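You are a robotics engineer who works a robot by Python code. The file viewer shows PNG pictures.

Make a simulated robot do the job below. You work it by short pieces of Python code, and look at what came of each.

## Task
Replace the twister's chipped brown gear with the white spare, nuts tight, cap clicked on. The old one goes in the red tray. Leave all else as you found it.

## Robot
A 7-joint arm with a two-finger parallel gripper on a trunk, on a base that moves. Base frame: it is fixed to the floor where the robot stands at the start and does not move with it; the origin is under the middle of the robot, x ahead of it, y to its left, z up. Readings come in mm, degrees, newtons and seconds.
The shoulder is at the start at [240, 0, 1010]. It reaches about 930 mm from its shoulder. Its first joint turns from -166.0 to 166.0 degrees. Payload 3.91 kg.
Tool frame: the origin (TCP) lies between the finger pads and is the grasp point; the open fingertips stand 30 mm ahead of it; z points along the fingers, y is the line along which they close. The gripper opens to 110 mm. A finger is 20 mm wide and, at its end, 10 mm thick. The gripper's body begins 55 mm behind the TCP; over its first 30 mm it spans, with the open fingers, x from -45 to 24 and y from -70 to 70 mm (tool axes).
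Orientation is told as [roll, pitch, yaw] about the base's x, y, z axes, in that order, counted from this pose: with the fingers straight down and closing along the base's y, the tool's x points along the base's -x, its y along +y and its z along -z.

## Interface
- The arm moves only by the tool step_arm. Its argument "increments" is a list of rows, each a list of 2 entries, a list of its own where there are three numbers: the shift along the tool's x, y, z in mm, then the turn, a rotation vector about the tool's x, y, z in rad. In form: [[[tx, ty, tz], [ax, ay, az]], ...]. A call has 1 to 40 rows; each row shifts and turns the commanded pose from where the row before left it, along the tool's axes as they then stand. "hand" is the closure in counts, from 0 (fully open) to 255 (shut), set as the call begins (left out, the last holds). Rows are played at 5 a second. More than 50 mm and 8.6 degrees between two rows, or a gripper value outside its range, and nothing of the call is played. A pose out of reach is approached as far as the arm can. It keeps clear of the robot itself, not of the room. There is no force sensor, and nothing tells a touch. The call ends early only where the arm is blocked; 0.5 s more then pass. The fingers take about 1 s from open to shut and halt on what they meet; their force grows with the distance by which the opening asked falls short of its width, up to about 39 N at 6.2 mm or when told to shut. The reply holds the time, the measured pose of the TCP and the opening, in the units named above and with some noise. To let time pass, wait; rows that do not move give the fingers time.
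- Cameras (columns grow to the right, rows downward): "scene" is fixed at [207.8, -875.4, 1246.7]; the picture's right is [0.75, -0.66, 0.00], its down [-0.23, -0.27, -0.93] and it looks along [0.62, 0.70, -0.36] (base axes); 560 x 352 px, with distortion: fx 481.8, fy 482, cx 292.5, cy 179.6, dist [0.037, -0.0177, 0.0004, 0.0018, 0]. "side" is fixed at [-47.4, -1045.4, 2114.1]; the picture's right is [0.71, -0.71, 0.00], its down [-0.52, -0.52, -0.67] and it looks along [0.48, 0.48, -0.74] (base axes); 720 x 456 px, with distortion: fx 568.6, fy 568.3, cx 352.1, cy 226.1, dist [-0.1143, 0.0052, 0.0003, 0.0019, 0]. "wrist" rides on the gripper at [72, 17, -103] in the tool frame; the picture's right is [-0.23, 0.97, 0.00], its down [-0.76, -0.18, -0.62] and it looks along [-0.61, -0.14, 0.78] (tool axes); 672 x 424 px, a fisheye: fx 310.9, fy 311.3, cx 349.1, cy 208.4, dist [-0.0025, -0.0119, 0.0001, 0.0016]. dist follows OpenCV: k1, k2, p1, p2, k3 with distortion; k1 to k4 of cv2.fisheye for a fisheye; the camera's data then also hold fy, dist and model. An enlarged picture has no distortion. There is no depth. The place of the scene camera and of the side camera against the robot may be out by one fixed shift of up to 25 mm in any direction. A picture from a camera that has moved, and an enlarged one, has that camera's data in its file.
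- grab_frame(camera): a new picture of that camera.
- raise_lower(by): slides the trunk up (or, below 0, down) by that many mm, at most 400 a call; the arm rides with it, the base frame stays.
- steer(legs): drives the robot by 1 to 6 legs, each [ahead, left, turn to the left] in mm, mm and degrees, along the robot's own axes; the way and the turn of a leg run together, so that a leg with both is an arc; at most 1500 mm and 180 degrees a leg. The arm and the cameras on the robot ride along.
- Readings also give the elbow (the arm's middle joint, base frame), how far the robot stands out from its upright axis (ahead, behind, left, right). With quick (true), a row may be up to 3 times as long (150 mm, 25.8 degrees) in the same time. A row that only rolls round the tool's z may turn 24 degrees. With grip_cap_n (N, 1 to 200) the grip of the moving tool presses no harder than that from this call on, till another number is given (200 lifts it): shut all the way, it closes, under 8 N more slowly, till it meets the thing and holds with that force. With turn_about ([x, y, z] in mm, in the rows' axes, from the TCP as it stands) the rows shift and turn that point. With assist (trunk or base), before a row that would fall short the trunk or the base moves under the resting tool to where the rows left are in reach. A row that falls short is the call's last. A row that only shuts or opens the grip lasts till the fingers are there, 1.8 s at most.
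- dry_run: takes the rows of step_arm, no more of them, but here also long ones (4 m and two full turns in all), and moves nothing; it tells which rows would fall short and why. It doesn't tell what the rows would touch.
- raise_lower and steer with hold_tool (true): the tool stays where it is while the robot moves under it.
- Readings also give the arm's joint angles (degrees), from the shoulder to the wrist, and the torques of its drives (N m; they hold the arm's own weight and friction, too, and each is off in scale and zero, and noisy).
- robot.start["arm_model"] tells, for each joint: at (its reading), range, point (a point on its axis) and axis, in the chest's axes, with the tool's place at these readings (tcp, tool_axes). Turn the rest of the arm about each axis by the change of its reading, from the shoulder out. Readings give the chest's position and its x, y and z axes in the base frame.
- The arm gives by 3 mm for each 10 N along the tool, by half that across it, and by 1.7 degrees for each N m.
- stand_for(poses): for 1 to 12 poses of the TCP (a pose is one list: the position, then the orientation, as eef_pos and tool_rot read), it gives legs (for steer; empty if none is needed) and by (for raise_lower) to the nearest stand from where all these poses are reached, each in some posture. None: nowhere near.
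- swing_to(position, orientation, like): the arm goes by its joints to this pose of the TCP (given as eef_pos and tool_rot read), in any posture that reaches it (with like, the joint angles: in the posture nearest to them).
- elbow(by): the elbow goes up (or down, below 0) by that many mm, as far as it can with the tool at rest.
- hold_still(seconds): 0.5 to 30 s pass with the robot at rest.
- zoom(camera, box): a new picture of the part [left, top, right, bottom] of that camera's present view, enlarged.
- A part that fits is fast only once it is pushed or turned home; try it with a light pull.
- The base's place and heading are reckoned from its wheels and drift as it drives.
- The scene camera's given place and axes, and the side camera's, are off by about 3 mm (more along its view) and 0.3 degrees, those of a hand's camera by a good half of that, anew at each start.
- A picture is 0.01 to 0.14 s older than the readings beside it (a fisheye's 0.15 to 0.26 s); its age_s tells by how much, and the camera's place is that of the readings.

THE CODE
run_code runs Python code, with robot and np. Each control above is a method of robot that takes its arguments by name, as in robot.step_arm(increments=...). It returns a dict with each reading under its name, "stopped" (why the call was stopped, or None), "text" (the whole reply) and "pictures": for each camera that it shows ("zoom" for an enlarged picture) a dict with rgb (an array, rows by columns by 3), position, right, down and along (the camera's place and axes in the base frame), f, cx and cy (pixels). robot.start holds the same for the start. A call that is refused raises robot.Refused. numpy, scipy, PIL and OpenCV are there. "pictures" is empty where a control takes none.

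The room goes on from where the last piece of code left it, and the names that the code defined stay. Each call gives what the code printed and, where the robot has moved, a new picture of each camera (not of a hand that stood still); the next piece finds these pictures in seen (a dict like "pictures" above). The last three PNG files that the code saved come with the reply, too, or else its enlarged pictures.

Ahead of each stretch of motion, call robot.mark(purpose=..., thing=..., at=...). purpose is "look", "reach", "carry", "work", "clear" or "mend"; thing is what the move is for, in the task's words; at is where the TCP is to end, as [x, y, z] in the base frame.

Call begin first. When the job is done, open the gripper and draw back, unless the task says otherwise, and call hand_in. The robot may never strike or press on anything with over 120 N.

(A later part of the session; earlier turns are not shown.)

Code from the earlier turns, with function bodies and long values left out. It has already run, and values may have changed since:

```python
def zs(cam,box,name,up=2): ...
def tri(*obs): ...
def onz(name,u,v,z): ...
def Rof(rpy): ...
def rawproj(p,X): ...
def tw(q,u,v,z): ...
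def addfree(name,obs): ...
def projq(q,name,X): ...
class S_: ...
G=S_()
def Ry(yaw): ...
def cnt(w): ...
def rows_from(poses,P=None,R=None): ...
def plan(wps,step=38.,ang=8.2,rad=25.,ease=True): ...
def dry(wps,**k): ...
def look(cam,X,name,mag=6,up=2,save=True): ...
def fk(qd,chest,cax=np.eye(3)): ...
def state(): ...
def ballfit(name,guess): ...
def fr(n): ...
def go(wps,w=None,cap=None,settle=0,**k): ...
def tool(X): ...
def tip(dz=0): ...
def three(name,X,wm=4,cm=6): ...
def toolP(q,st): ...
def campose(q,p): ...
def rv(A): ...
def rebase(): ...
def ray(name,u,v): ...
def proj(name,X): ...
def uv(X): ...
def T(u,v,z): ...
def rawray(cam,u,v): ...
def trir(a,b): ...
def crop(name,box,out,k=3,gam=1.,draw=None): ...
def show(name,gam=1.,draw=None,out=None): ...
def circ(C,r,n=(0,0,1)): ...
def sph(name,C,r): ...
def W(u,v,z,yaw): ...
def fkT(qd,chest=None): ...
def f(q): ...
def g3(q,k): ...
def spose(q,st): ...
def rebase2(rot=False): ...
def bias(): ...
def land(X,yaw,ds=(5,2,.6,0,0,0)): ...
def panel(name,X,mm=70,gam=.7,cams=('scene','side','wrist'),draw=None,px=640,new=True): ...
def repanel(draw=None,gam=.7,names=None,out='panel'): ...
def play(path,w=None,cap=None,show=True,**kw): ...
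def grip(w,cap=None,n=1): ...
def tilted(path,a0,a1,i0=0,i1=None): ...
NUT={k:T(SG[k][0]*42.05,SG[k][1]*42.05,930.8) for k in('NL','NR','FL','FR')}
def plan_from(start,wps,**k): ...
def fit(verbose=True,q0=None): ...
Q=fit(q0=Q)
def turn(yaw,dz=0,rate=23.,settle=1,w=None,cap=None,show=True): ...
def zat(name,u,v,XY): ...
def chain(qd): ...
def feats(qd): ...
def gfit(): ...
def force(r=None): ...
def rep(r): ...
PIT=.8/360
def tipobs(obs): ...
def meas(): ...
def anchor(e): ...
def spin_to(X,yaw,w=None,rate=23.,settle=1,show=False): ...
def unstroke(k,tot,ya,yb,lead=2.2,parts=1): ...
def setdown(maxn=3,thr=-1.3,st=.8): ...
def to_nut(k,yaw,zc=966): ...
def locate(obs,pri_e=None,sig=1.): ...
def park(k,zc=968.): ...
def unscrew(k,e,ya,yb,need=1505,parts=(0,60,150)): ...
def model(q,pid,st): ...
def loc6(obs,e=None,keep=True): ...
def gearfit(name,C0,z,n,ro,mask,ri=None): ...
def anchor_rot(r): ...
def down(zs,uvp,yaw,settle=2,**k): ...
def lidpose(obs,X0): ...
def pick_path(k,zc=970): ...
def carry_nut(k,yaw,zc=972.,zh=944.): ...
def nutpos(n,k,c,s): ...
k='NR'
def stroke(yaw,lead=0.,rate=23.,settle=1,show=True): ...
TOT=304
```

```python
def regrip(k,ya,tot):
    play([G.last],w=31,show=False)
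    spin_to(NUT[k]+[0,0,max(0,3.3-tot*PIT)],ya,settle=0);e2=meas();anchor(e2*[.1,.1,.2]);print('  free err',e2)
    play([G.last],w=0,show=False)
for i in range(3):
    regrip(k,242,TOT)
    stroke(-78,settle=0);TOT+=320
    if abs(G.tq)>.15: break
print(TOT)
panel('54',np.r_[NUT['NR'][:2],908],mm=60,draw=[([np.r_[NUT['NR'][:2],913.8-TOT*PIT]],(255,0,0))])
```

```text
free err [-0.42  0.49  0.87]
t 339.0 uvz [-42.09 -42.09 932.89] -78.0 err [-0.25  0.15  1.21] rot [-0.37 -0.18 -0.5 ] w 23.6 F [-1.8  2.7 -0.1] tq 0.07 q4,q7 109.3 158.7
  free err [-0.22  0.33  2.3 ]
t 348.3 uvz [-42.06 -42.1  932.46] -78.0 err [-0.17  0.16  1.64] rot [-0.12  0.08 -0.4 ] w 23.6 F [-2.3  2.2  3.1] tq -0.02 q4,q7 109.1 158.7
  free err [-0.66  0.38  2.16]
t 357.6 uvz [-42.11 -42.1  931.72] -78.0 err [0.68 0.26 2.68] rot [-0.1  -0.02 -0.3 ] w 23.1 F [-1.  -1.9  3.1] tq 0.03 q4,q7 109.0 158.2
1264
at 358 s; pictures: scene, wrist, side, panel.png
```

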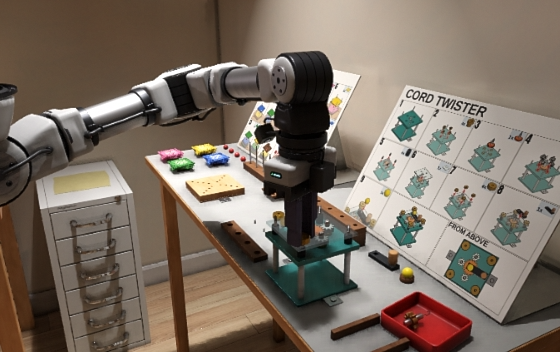

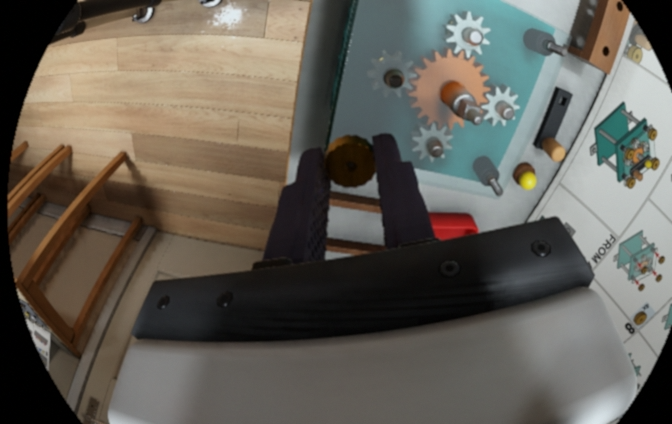

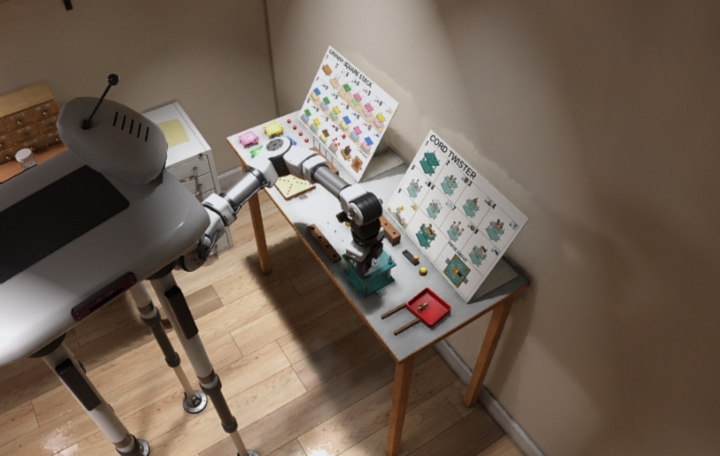

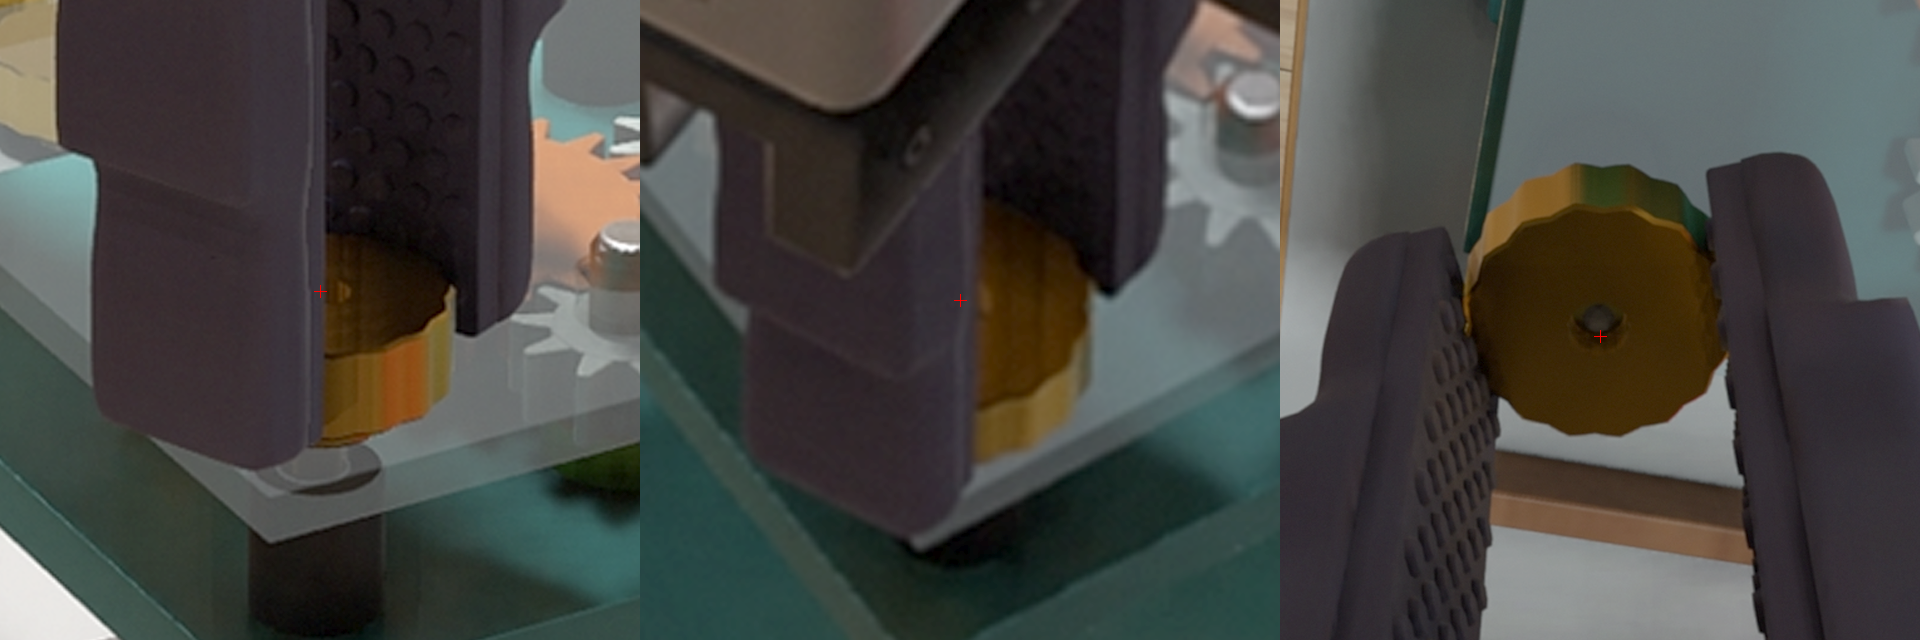

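```python
anchor(np.array([0,0,1.9]))
regrip(k,242,TOT)
def tighten(first,lim=.28,st=12,ymin=-76):
    global TOT
    stroke(G.yaw-first,settle=0);TOT+=first
    while abs(G.tq)<lim and G.yaw-st>ymin:
        s=st if abs(G.tq)<.12 else 6
        play([np.r_[G.P-[0,0,s*PIT],G.yaw-s]]);TOT+=s
        print('    total',TOT,'yaw read',G.r['tool_rot'][2])
tighten(150)
panel('55',np.r_[NUT['NR'][:2],908],mm=60,draw=[([np.r_[NUT['NR'][:2],910.5]],(255,0,0))])
```

```text
free err [0.5  1.03 0.65]
t 365.4 uvz [-42.01 -42.01 931.09] 92.0 err [-0.44 -1.11  0.81] rot [-0.3  -0.11 -0.3 ] w 23.5 F [-2.2  2.9  0.5] tq -0.04 q4,q7 109.2 -11.0
t 366.0 uvz [-42.01 -42.01 931.06] 80.0 err [-0.54 -1.11  0.84] rot [-0.23 -0.16 -0.3 ] w 23.5 F [-1.7  2.7  0.9] tq 0.06 q4,q7 109.3 0.7
    total 1426 yaw read 79.7
t 366.5 uvz [-42.01 -42.01 931.03] 68.0 err [-0.54 -1.11  0.87] rot [-0.35 -0.07 -0.2 ] w 23.5 F [-1.6  2.6  0.6] tq 0.11 q4,q7 109.3 12.5
    total 1438 yaw read 67.8
t 367.1 uvz [-42.01 -42.01 931.01] 56.0 err [-0.54 -1.01  0.89] rot [-0.28 -0.05  0.  ] w 23.5 F [-1.7  3.1  0.4] tq 0.19 q4,q7 109.3 24.1
    total 1450 yaw read 56.0
t 367.8 uvz [-42.01 -42.01 930.99] 50.0 err [-0.64 -1.11  0.91] rot [-0.13 -0.15 -0.1 ] w 23.5 F [ 0.3  0.3 -0.4] tq 0.20 q4,q7 109.0 30.7
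    total 1456 yaw read 49.9
t 368.4 uvz [-42.01 -42.01 930.98] 44.0 err [-0.74 -1.11  0.92] rot [-0.   -0.14  0.5 ] w 23.5 F [0.2 0.2 0.6] tq 0.27 q4,q7 109.0 36.0
    total 1462 yaw read 44.5
t 368.9 uvz [-42.01 -42.01 930.97] 38.0 err [-0.74 -1.01  0.83] rot [-0.17 -0.26  0.5 ] w 23.5 F [0.1 0.4 0.7] tq 0.32 q4,q7 109.0 42.0
    total 1468 yaw read 38.5
at 369 s; pictures: scene, wrist, side, panel.png
```

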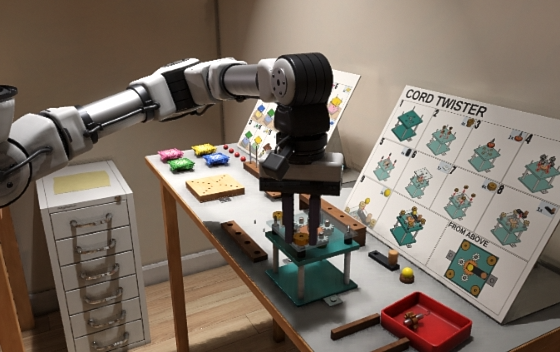

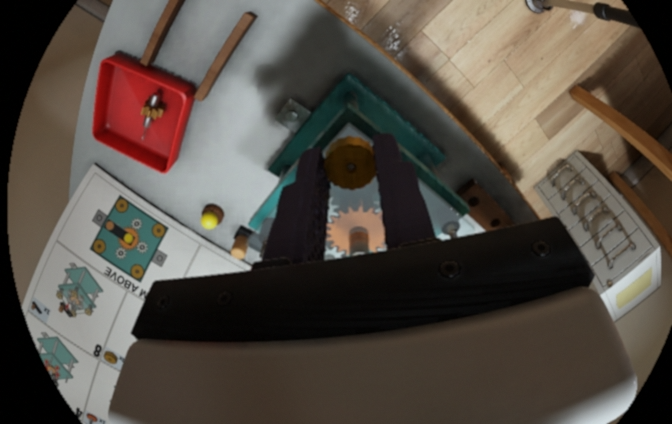

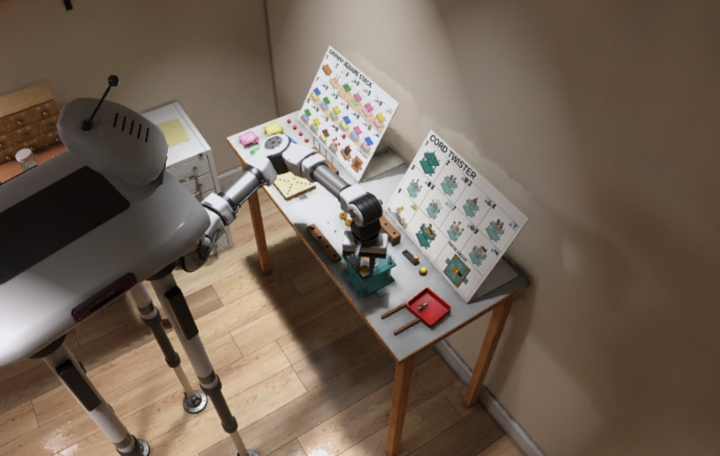

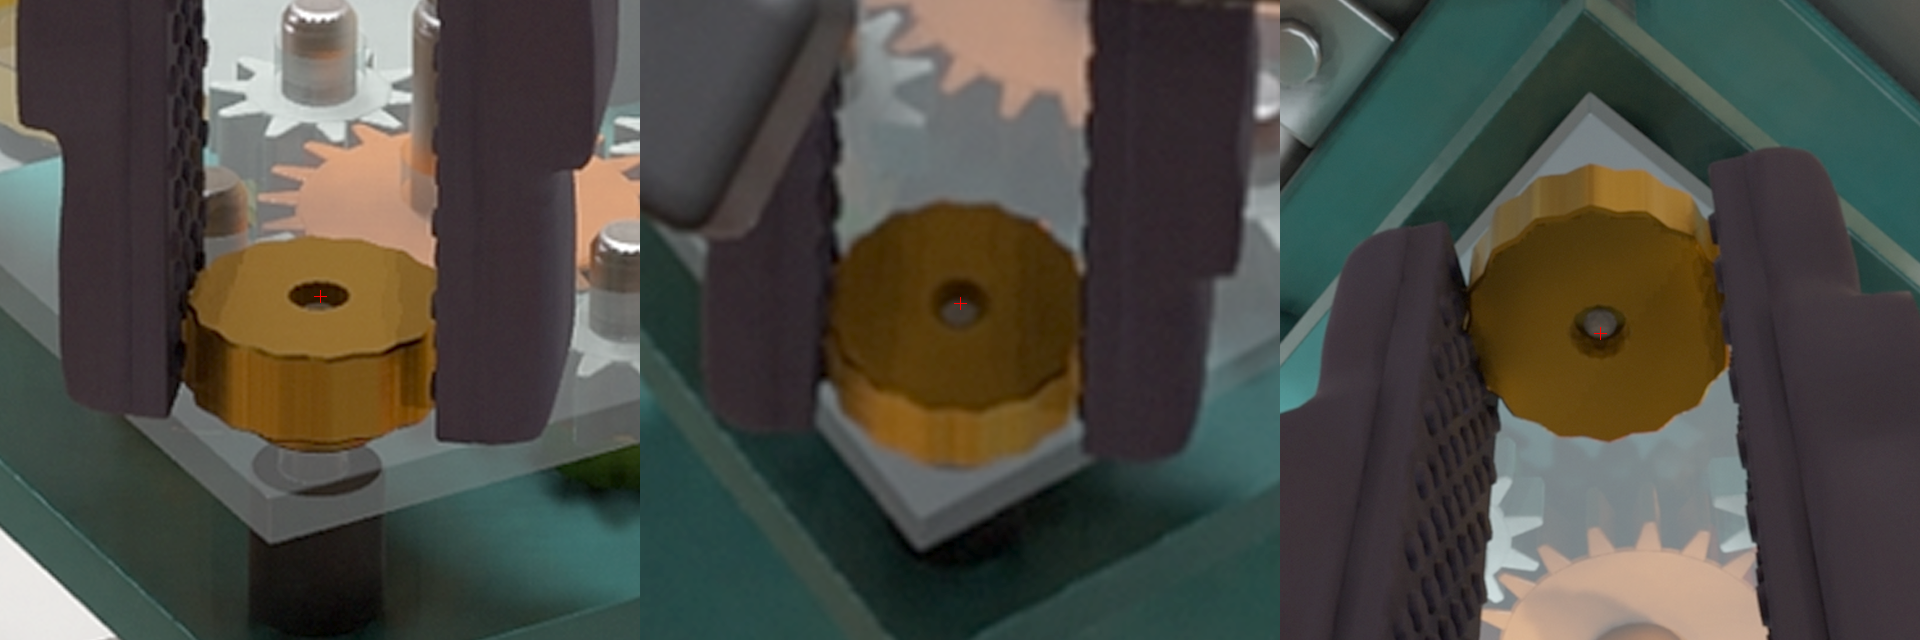

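```python
for i,(P,y,r) in enumerate(G.log):
    u=uv(P)
    if 'joint torques' in r and abs(abs(u[0])-42)<2 and abs(abs(u[1])-42)<2 and u[2]<940 and r['grip_width']<26:
        print(i,r['time_s'],np.round(u,1),round(y,1),r['tool_rot'][2],r['grip_width'],r['joint torques'][6])
```

```text
17 40.9 [ 42.   42.  930.8] -62.0 -61.8 23.6 0.02
18 41.6 [ 42.   42.  930.8] -59.0 -59.1 23.5 -0.11
19 42.3 [ 42.   42.  930.8] -50.0 -50.3 23.5 -0.06
20 44.3 [ 42.   42.  931.3] 78.0 78.3 23.5 0.04
21 47.3 [ 42.   42.  932.9] 258.0 -102.1 23.5 0.03
24 53.1 [ 42.   42.  931.6] -68.0 -67.8 23.4 0.06
25 55.5 [ 42.   42.  933.2] 95.0 95.0 23.2 0.0
26 57.2 [ 42.   42.  933.4] 185.0 -174.8 23.2 0.0
27 58.7 [ 42.   42.  933.6] 268.0 -92.3 23.2 0.0
30 64.0 [ 42.   42.  932.3] -68.0 -68.3 23.5 0.01
31 65.6 [ 42.   42.  933.7] 16.0 16.2 23.5 0.04
32 67.1 [ 42.   42.  933.9] 100.0 99.8 23.4 0.04
33 68.6 [ 42.   42.  934.1] 184.0 -176.3 23.4 0.0
34 70.1 [ 42.   42.  934.3] 268.0 -91.9 23.4 0.08
37 75.4 [ 42.  42. 933.] -68.0 -68.3 23.7 0.02
38 77.0 [ 42.   42.  934.5] 16.0 15.9 23.7 0.01
39 78.5 [ 42.   42.  934.7] 100.0 100.1 23.7 0.04
40 80.1 [ 42.   42.  934.9] 184.0 -175.7 23.6 0.05
41 81.6 [ 42.   42.  936.6] 268.0 -92.1 23.6 -0.01
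44 86.7 [ 41.8  42.  933.4] -68.0 -68.1 23.7 0.06
45 89.2 [ 41.8  42.  936. ] 100.0 100.0 23.7 0.05
51 99.7 [-42.1  42.  930.8] -10.0 -10.0 23.8 0.04
52 100.0 [-42.1  42.  930.8] -10.0 -10.0 23.5 0.03
53 103.2 [-42.1  42.  931.4] 253.0 -106.8 23.5 -0.03
56 108.6 [-42.1  42.  931.4] -78.0 -78.2 23.6 0.01
57 112.4 [-42.1  42.  932.1] 253.0 -107.0 23.7 0.03
60 117.7 [-42.1  42.  932.1] -78.0 -78.2 23.9 0.06
61 121.5 [-42.1  42.  932.9] 253.0 -107.0 23.9 0.08
64 126.8 [-42.1  42.  932.9] -78.0 -78.3 23.8 0.0
65 130.6 [-42.1  42.  933.6] 253.0 -106.9 23.8 0.01
68 136.0 [-42.1  42.  933.6] -78.0 -78.2 23.8 0.02
69 138.2 [-42.1  42.  936.3] 66.0 66.1 23.8 0.01
70 139.4 [-42.1  42.  936.4] 111.0 110.9 23.8 -0.03
71 140.9 [-42.1  42.  936.5] 166.0 166.2 23.8 0.05
75 151.8 [ 42.1 -42.1 930.8] -20.0 -19.9 23.5 0.03
76 155.2 [ 42.1 -42.1 931.4] 259.0 -100.7 23.5 0.09
79 160.5 [ 42.  -42.1 931.6] -72.0 -72.0 23.1 0.02
80 164.3 [ 42.  -42.1 932.3] 259.0 -100.6 23.1 0.04
83 169.5 [ 42.  -42.1 932.1] -72.0 -71.9 23.5 0.06
84 173.3 [ 42.  -42.1 932.8] 259.0 -100.5 23.4 0.08
87 178.5 [ 42.  -42.1 932.3] -72.0 -71.7 23.3 0.02
88 182.3 [ 42.  -42.1 933.1] 259.0 -100.6 23.3 0.03
91 187.5 [ 42.1 -42.1 933.2] -72.0 -71.9 23.2 0.06
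92 190.6 [ 42.1 -42.1 936.3] 161.0 161.3 23.0 0.06
98 202.4 [-42.  -42.1 930.8] -20.0 -19.9 23.9 0.01
99 205.6 [-42.  -42.1 931.4] 246.0 -113.8 23.9 0.01
102 210.8 [-42.1 -42.2 931.4] -84.0 -84.2 23.7 0.02
103 214.6 [-42.1 -42.2 932.1] 246.0 -113.9 23.7 0.05
106 220.3 [-42.  -42.1 931.9] -84.0 -84.1 23.4 -0.01
107 224.1 [-42.  -42.1 932.7] 246.0 -113.7 23.3 0.08
110 229.3 [-42.  -42.1 932.6] -84.0 -84.3 23.4 -0.02
111 233.1 [-42.  -42.1 933.3] 246.0 -113.8 23.4 0.05
114 238.4 [-42.  -42.2 933.2] -84.0 -84.0 23.5 0.01
115 241.4 [-42.  -42.2 936.3] 165.0 165.1 23.4 -0.01
157 326.1 [-42.  -42.1 934.1] 226.0 -134.1 23.2 0.04
158 329.8 [-42.  -42.1 932.2] -78.0 -78.4 23.2 0.08
161 335.2 [-42.1 -42.1 933.6] 242.0 -118.3 23.6 0.0
162 339.0 [-42.1 -42.1 932.9] -78.0 -78.5 23.6 0.08
165 344.5 [-42.1 -42.1 933.2] 242.0 -118.2 23.6 0.0
166 348.3 [-42.1 -42.1 932.5] -78.0 -78.4 23.6 -0.01
169 353.7 [-42.1 -42.1 932.4] 242.0 -118.2 23.1 0.03
170 357.6 [-42.1 -42.1 931.7] -78.0 -78.3 23.1 0.04
173 363.2 [-42.  -42.  931.4] 242.0 -118.0 23.5 0.02
174 365.4 [-42.  -42.  931.1] 92.0 91.7 23.5 -0.03
175 366.0 [-42.  -42.  931.1] 80.0 79.7 23.5 0.07
176 366.5 [-42. -42. 931.] 68.0 67.8 23.5 0.12
177 367.1 [-42. -42. 931.] 56.0 56.0 23.5 0.2
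178 367.8 [-42. -42. 931.] 50.0 49.9 23.5 0.21
179 368.4 [-42. -42. 931.] 44.0 44.5 23.5 0.28
180 368.9 [-42. -42. 931.] 38.0 38.5 23.5 0.33
at 369 s; pictures: none, as the robot has not moved
```

```python
for s in (8,8):
    play([np.r_[G.P-[0,0,s*PIT],G.yaw-s]]);TOT+=s
    print('    total',TOT,'yaw read',G.r['tool_rot'][2])
    if G.tq>.45: break
panel('56',np.r_[NUT['NR'][:2],908],mm=60,draw=[([np.r_[NUT['NR'][:2],910.5]],(255,0,0))])
```

```text
t 369.4 uvz [-42.01 -42.01 930.95] 30.0 err [-0.54 -0.91  0.85] rot [-0.07 -0.27  0.6 ] w 23.6 F [-0.  -0.3 -0. ] tq 0.35 q4,q7 109.0 49.9
    total 1476 yaw read 30.6
t 370.0 uvz [-42.01 -42.01 930.93] 22.0 err [-0.64 -0.91  0.97] rot [-0.09 -0.04  0.1 ] w 23.6 F [ 0.1 -0.2  0.2] tq 0.23 q4,q7 109.0 58.1
    total 1484 yaw read 22.1
at 370 s; pictures: scene, wrist, side, panel.png
```

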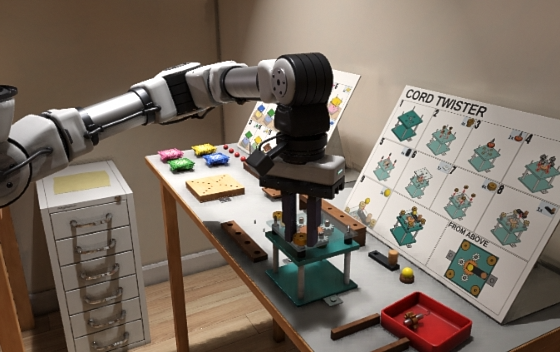

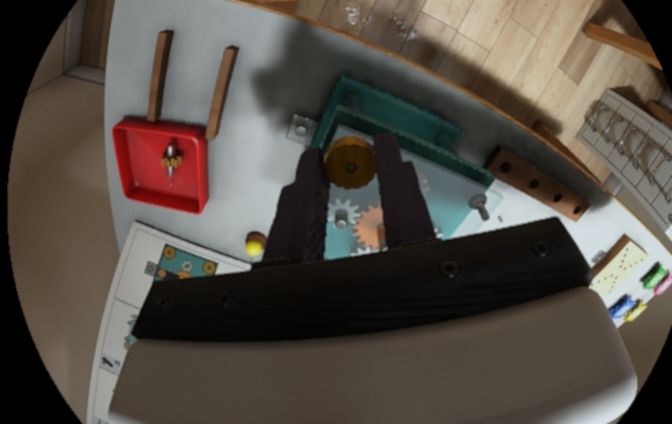

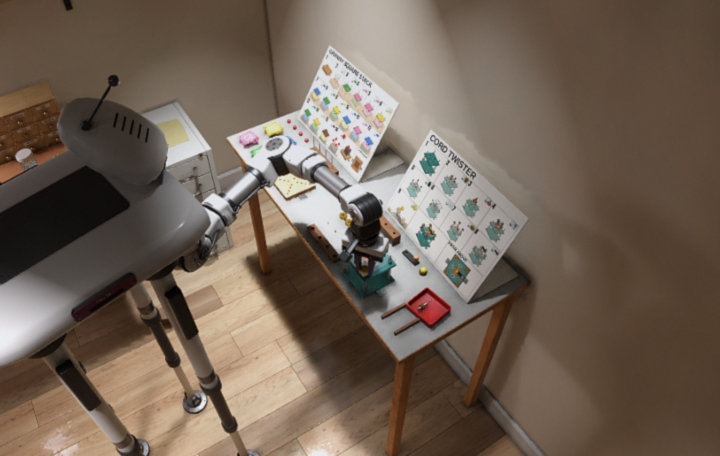

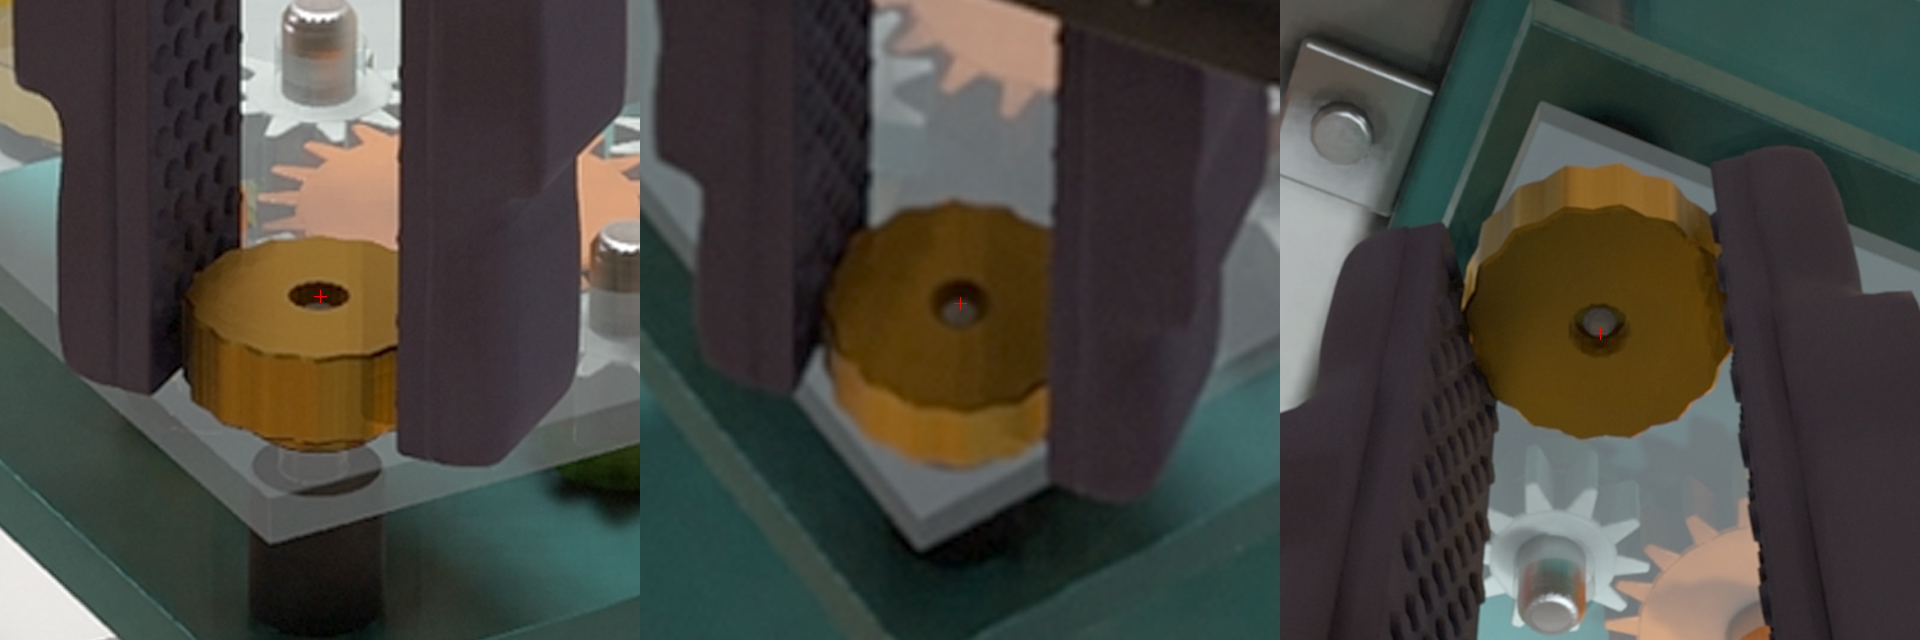

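```python
robot.mark(purpose='clear',thing='nut',at=list(G.P+[0,0,40]))
play([G.last],w=34,show=False)
p1,p2=pick_path('FR')
print(np.array([np.r_[uv(x[:3]),x[3]] for x in p1+p2]).round(1))
play(p1+p2[:-5]+[p2[-6]]*0) if False else None
full=p1+p2
play(full)
print(uv(G.P+meas()))
panel('57',G.P-[0,0,25],mm=60)
```

```text
[[-42.  -42.  932.9  22. ]
 [-42.  -42.  937.9  22. ]
 [-42.  -42.  946.9  22. ]
 [-42.  -42.  959.5  24.4]
 [-34.9 -27.7 968.8  29.8]
 [-19.4   3.6 967.8  37.6]
 [ -3.7  35.4 966.3  45.3]
 [ 12.1  67.2 964.8  53. ]
 [ 27.8  98.9 963.3  60.8]
 [ 43.5 130.7 961.8  68.5]
 [ 58.7 161.3 954.6  76. ]
 [ 62.  168.  920.8  77.6]
 [ 62.  168.  884.9  77.6]
 [ 62.  168.  859.8  77.6]
 [ 62.  168.  847.3  77.6]
 [ 62.  168.  837.3  77.6]
 [ 62.  168.  834.4  77.6]
 [ 62.  168.  833.2  77.6]
 [ 62.  168.  832.8  77.6]
 [ 62.  168.  832.8  77.6]
 [ 62.  168.  832.8  77.6]]
t 375.2 uvz [ 62.  168.  832.8] 77.6 err [-0.52  0.39  1.9 ] rot [-0.04 -0.2  -0.4 ] w 33.7 F [-0.   0.2  0.7] tq 0.01 q4,q7 104.9 34.3
[ 61.79 167.55 834.38]
at 375 s; pictures: scene, wrist, side, panel.png
```

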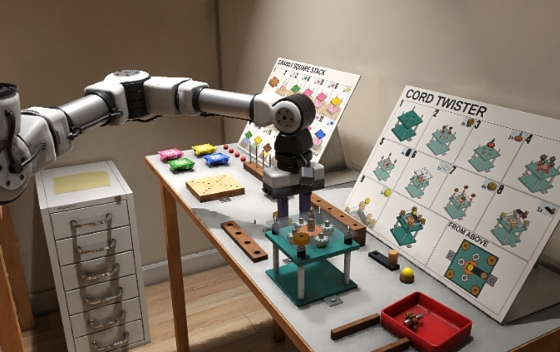

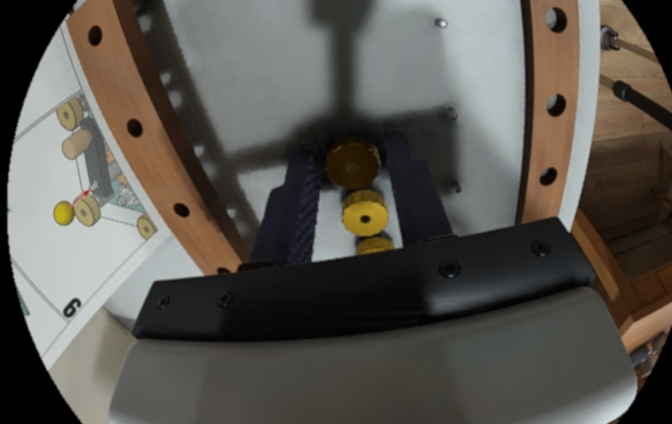

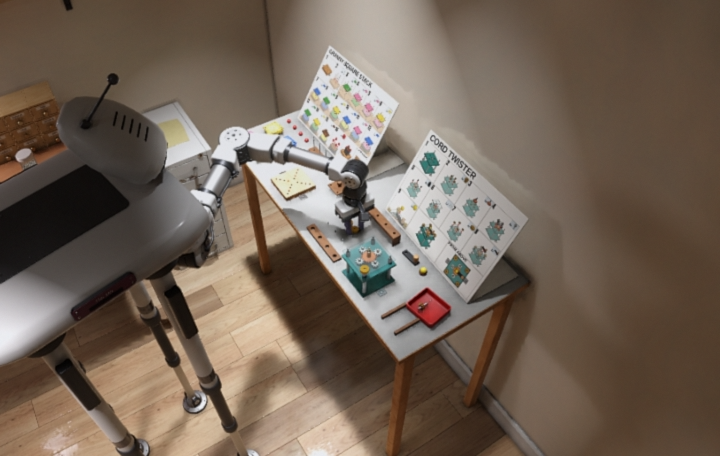

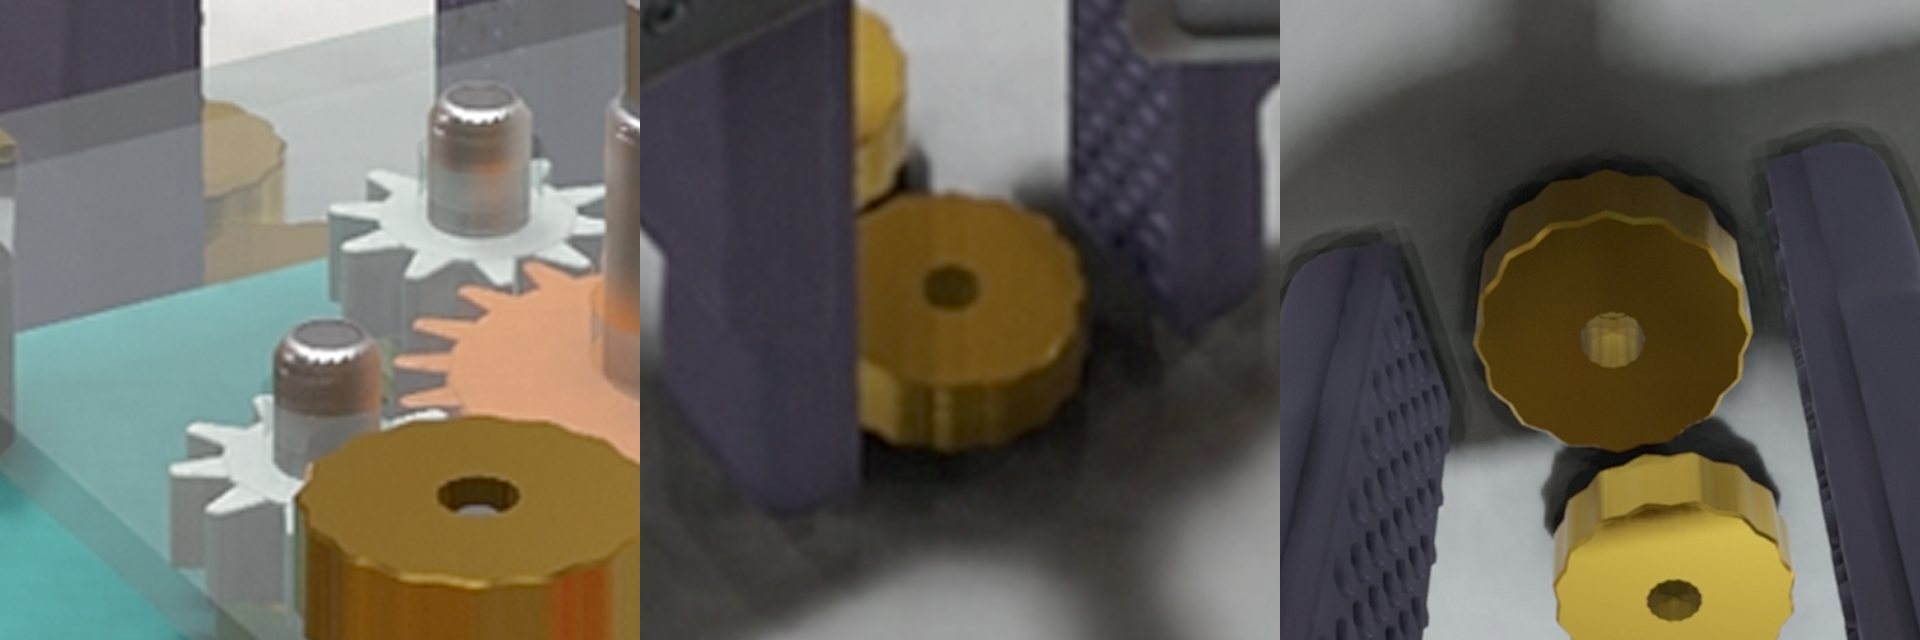

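```python
def nut_in_hand(n,px,dz):
    """offset of a parked nut's axis from the hand's axis (base axes), the hand being dz above its aim"""
    X=onz('w'+n,px[0]-1280,px[1],812.65-dz);return X[:2]-toolP(Q,G.n)[:2]
print(uv(np.r_[nut_in_hand('57',(1612,340),1.5)+T(0,0,0)[:2],0]))
G.n-=0
d=nut_in_hand('57',(1612,340),1.5);print(d)
X=np.r_[G.P[:2]+d,832.9];anchor(np.array([0,0,1.5]))
robot.mark(purpose='reach',thing='nut',at=list(X))
play([np.r_[X,G.yaw]]*4,w=0,cap=200)
k='FL';p=carry_nut(k,226);print(np.array([np.r_[uv(x[:3]),x[3]] for x in p]).round(1))
panel('58',G.P-[0,0,25],mm=60)
```

```text
[-1.03  0.61  0.  ]
[-0.87  0.82]
t 376.1 uvz [ 60.97 168.61 832.9 ] 77.6 err [ 0.46 -0.53 -0.1 ] rot [-0.04 -0.2  -0.4 ] w 22.9 F [-0.1  0.1  0.4] tq 0.02 q4,q7 105.2 34.2
[[ 61.  168.6 834.9  77.6]
 [ 61.  168.6 839.9  77.6]
 [ 61.  168.6 850.9  77.6]
 [ 61.  168.6 860.3  80.5]
 [ 61.  168.6 879.2  86.2]
 [ 61.  168.6 903.6  94.3]
 [ 61.  168.6 924.3 102.4]
 [ 61.  168.6 944.  110.6]
 [ 60.8 167.2 961.2 118.7]
 [ 59.8 160.6 969.3 126.9]
 [ 58.3 150.8 971.9 135. ]
 [ 56.6 139.7 972.  143.2]
 [ 55.  128.5 972.  151.3]
 [ 53.3 117.2 972.  159.5]
 [ 51.6 106.  972.  167.6]
 [ 49.9  94.8 972.  175.7]
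 [ 48.2  83.6 972.  183.9]
 [ 46.6  72.4 972.  192. ]
 [ 44.9  61.2 972.  200.2]
 [ 43.3  50.9 970.9 208.3]
 [ 42.2  43.1 966.2 216.5]
 [ 42.   42.  957.1 222.2]
 [ 42.   42.  951.8 225. ]
 [ 42.   42.  946.5 226. ]
 [ 42.   42.  944.6 226. ]
 [ 42.   42.  944.  226. ]
 [ 42.   42.  944.  226. ]
 [ 42.   42.  944.  226. ]]
at 376 s; pictures: scene, wrist, side, panel.png
```

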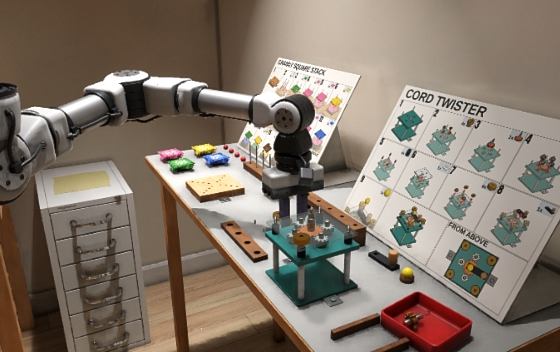

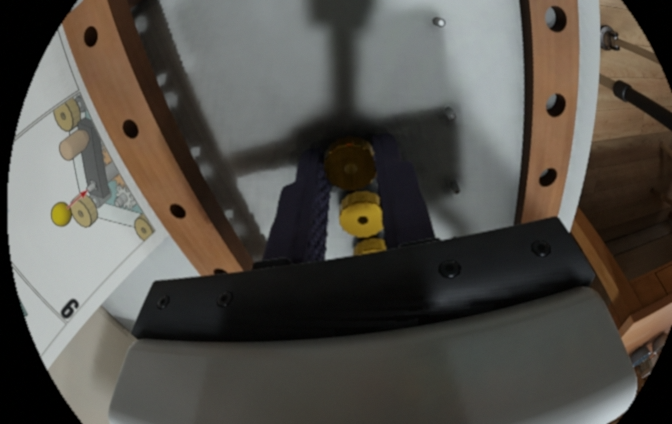

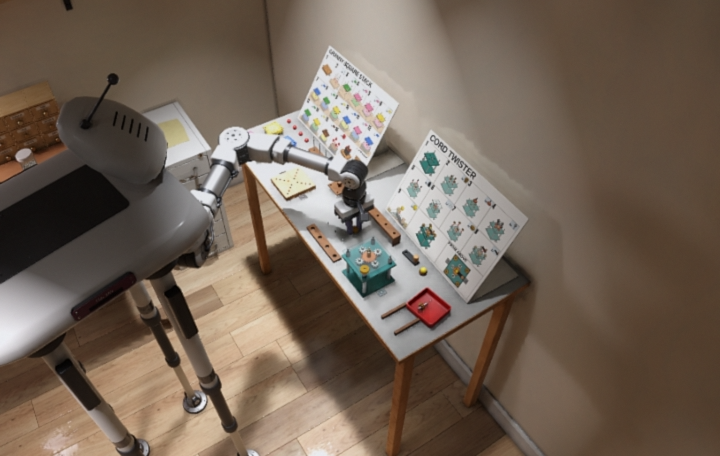

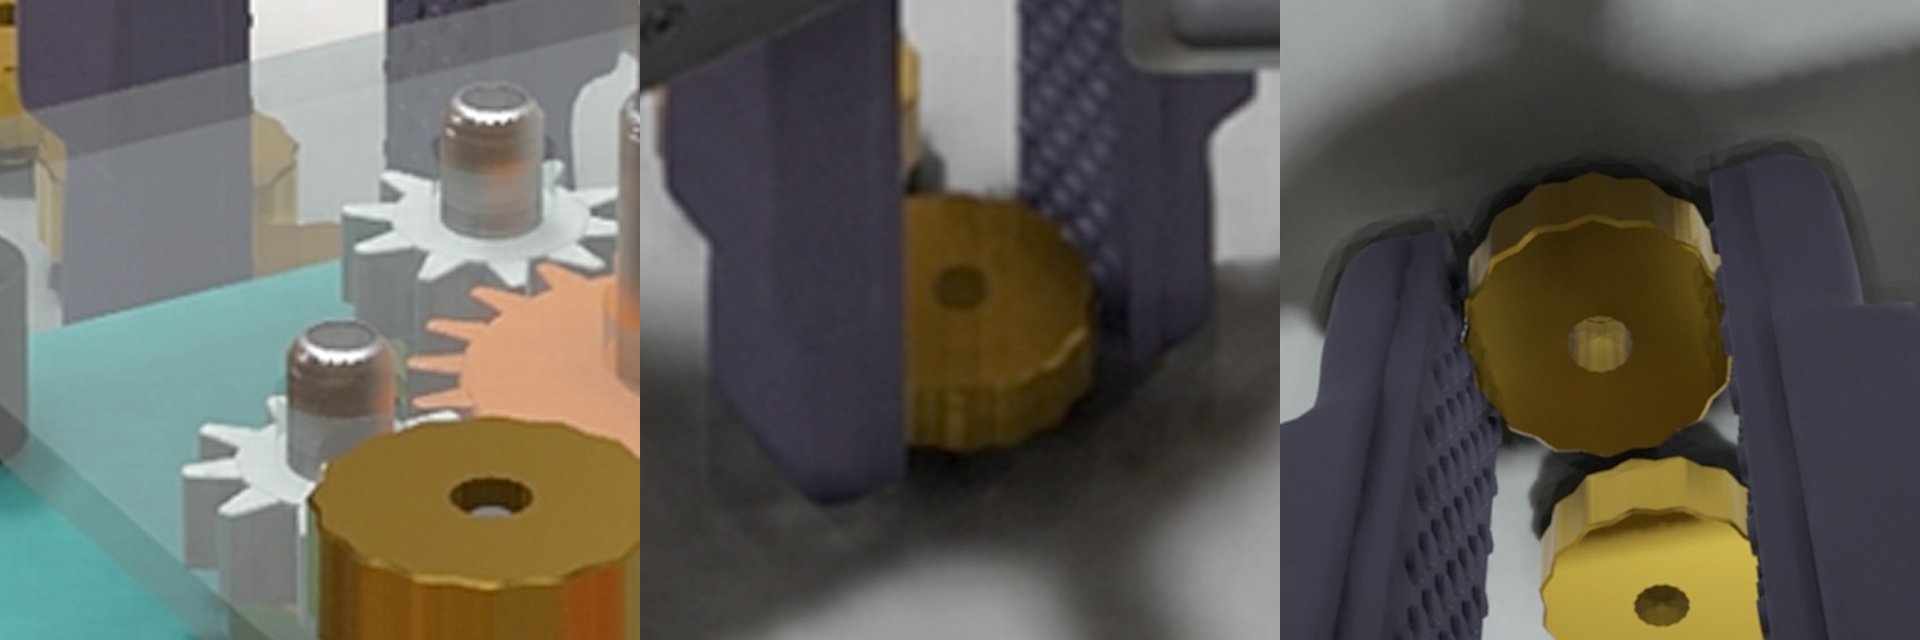

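```python
play(p)
print(meas())
def hover_panel(n,k): panel(n,np.r_[NUT[k][:2],914],mm=60,draw=[([np.r_[NUT[k][:2],908.5]],(255,0,0)),([G.P-[0,0,20.2]],(0,255,0))])
hover_panel('59',k)
```

```text
t 381.8 uvz [ 42.    42.04 944.  ] 226.0 err [ 0.52 -0.2  -0.4 ] rot [ 0.07 -0.21 -0.1 ] w 22.9 F [-0.1 -0.   0.8] tq 0.04 q4,q7 99.8 -124.5
[ 0.4   0.25 -1.28]
at 382 s; pictures: scene, wrist, side, panel.png
```

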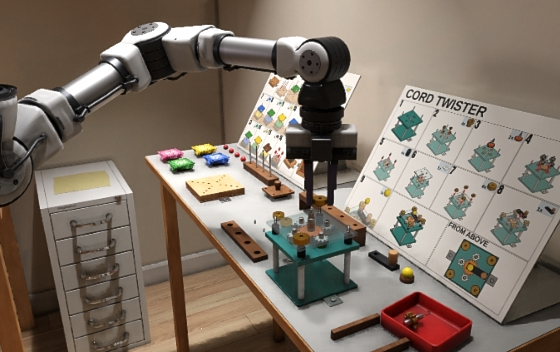

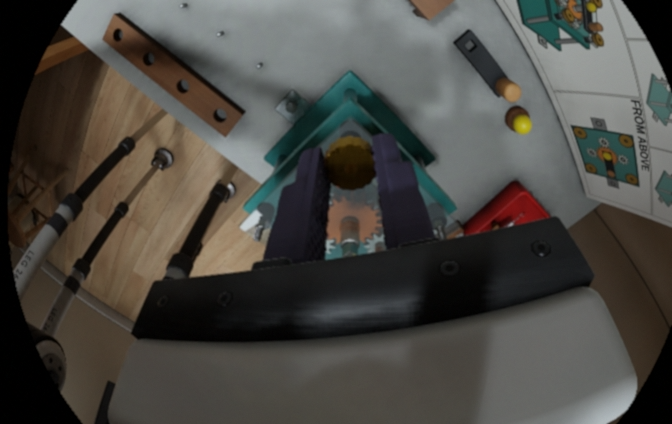

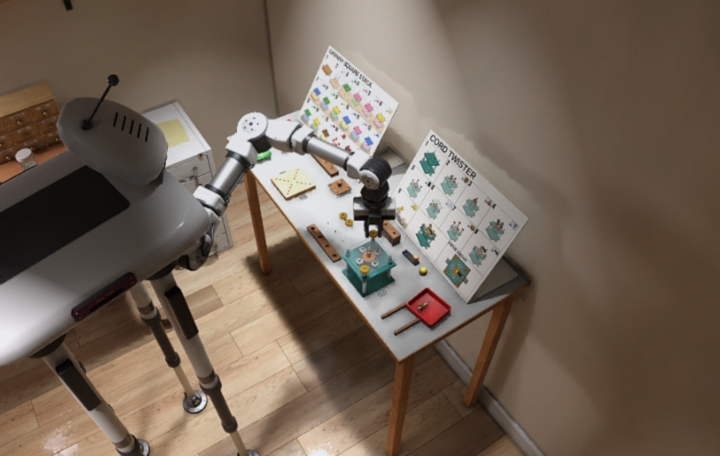

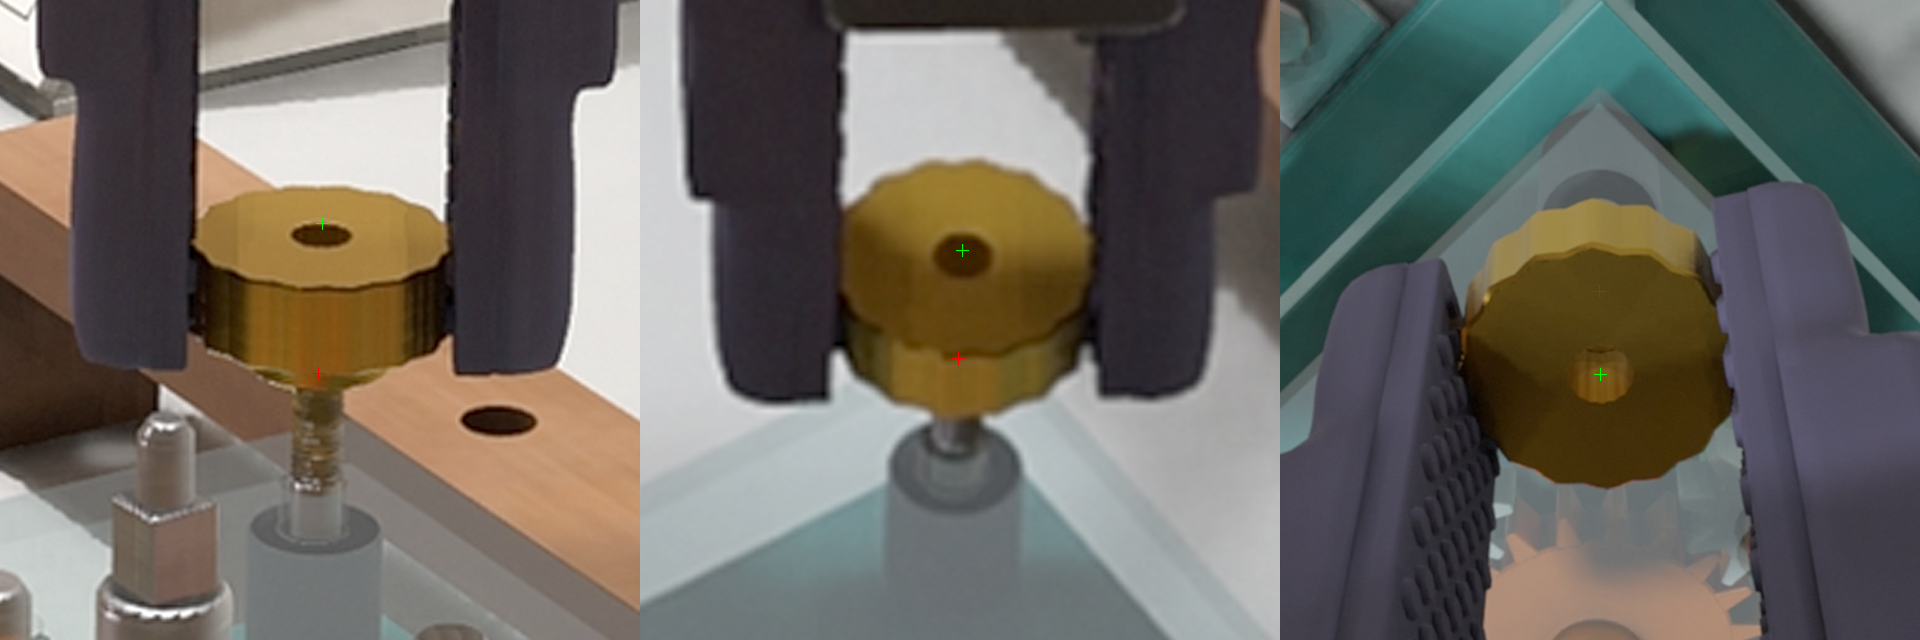

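```python
X=nutpos('59',k,(321.5,234.5),(962.3,255.5))
def lower_nut(k,X):
    anchor(X+[0,0,20.3]-G.P)
    robot.mark(purpose='carry',thing='nut',at=list(NUT[k]+[0,0,3.3]))
    z0=G.P[2]
    play([np.r_[NUT[k][:2],z,G.yaw] for z in (z0-.6,941.3,940,938.3,936.5,935,934.1,934.1)])
if np.linalg.norm(X[:2]-NUT[k][:2])<1.2:
    lower_nut(k,X)
    panel('60',np.r_[NUT[k][:2],908],mm=60,draw=[([np.r_[NUT[k][:2],913.8]],(255,0,0))])
```

```text
hole [ 738.87 -332.76  922.36] [0.0, 0.0] off stud [0.48 0.45] tool z 21.642569230961612
 z if on axis (np.float64(922.63), 0.01) (np.float64(923.1), -0.03)
t 383.5 uvz [ 42.    42.04 934.1 ] 226.0 err [ 0.42 -0.1   1.5 ] rot [ 0.07 -0.21 -0.1 ] w 22.9 F [-0.8 -0.4  0.7] tq 0.03 q4,q7 100.3 -124.9
at 384 s; pictures: scene, wrist, side, panel.png
```

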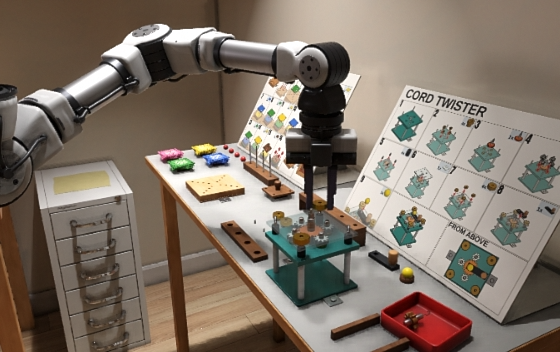

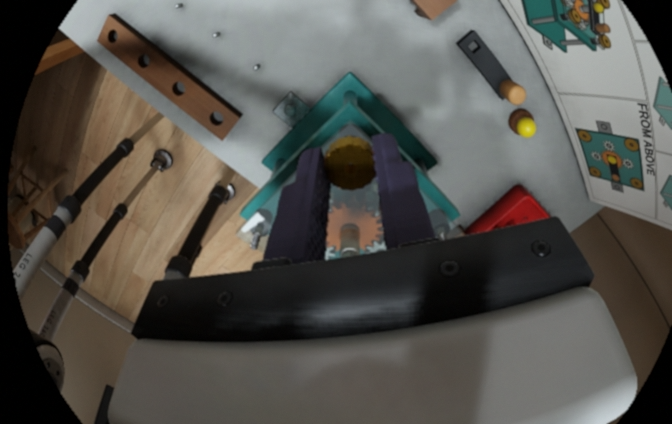

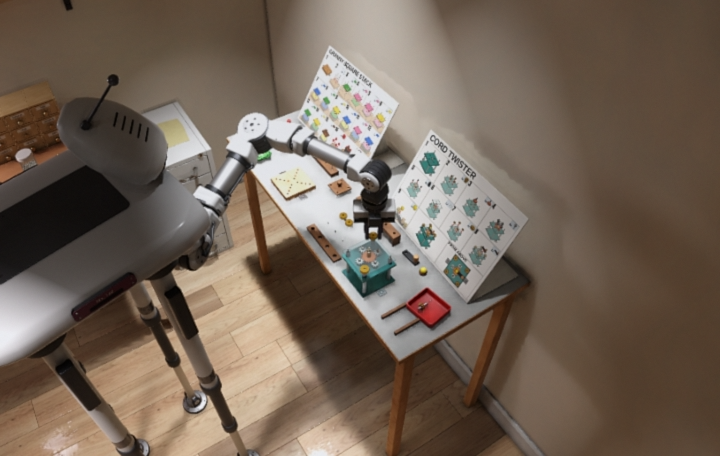

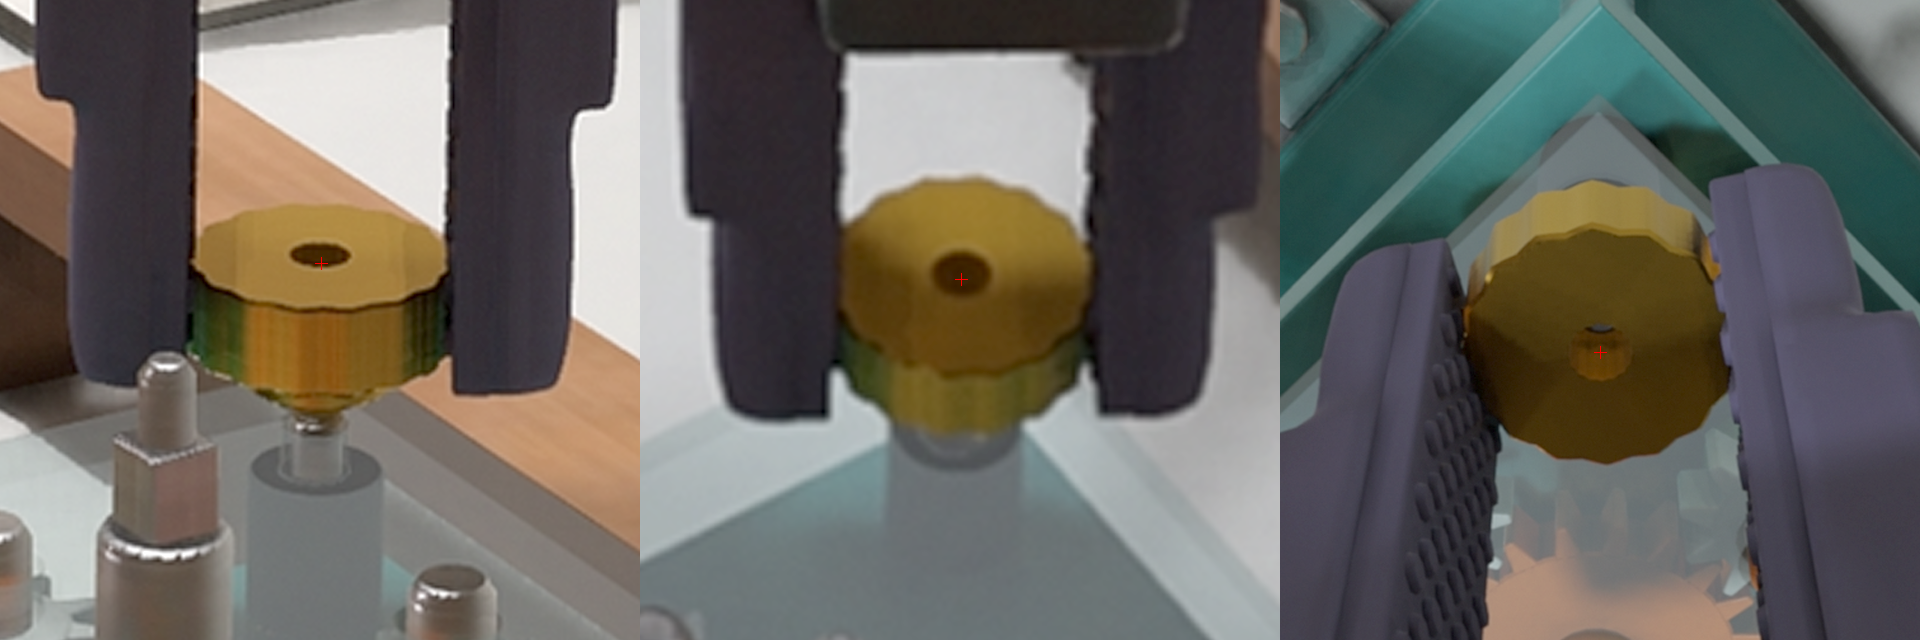

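```python
print(G.r["joints allow a turn about the tool's z of"])
anchor(np.array([0,0,.95]))
robot.mark(purpose='work',thing='nut',at=list(NUT[k]))
stroke(-62,lead=2.1,settle=1);TOT=288
panel('61',np.r_[NUT[k][:2],908],mm=60,draw=[([np.r_[NUT[k][:2],913.8-TOT*PIT]],(255,0,0))])
```

```text
[300.0, -50.0]
t 386.9 uvz [ 42.    42.04 932.31] -62.0 err [-0.58  0.    0.99] rot [-0.35 -0.19 -0.1 ] w 22.9 F [-4.1  0.6 -1.9] tq 0.02 q4,q7 100.6 159.8
at 387 s; pictures: scene, wrist, side, panel.png
```

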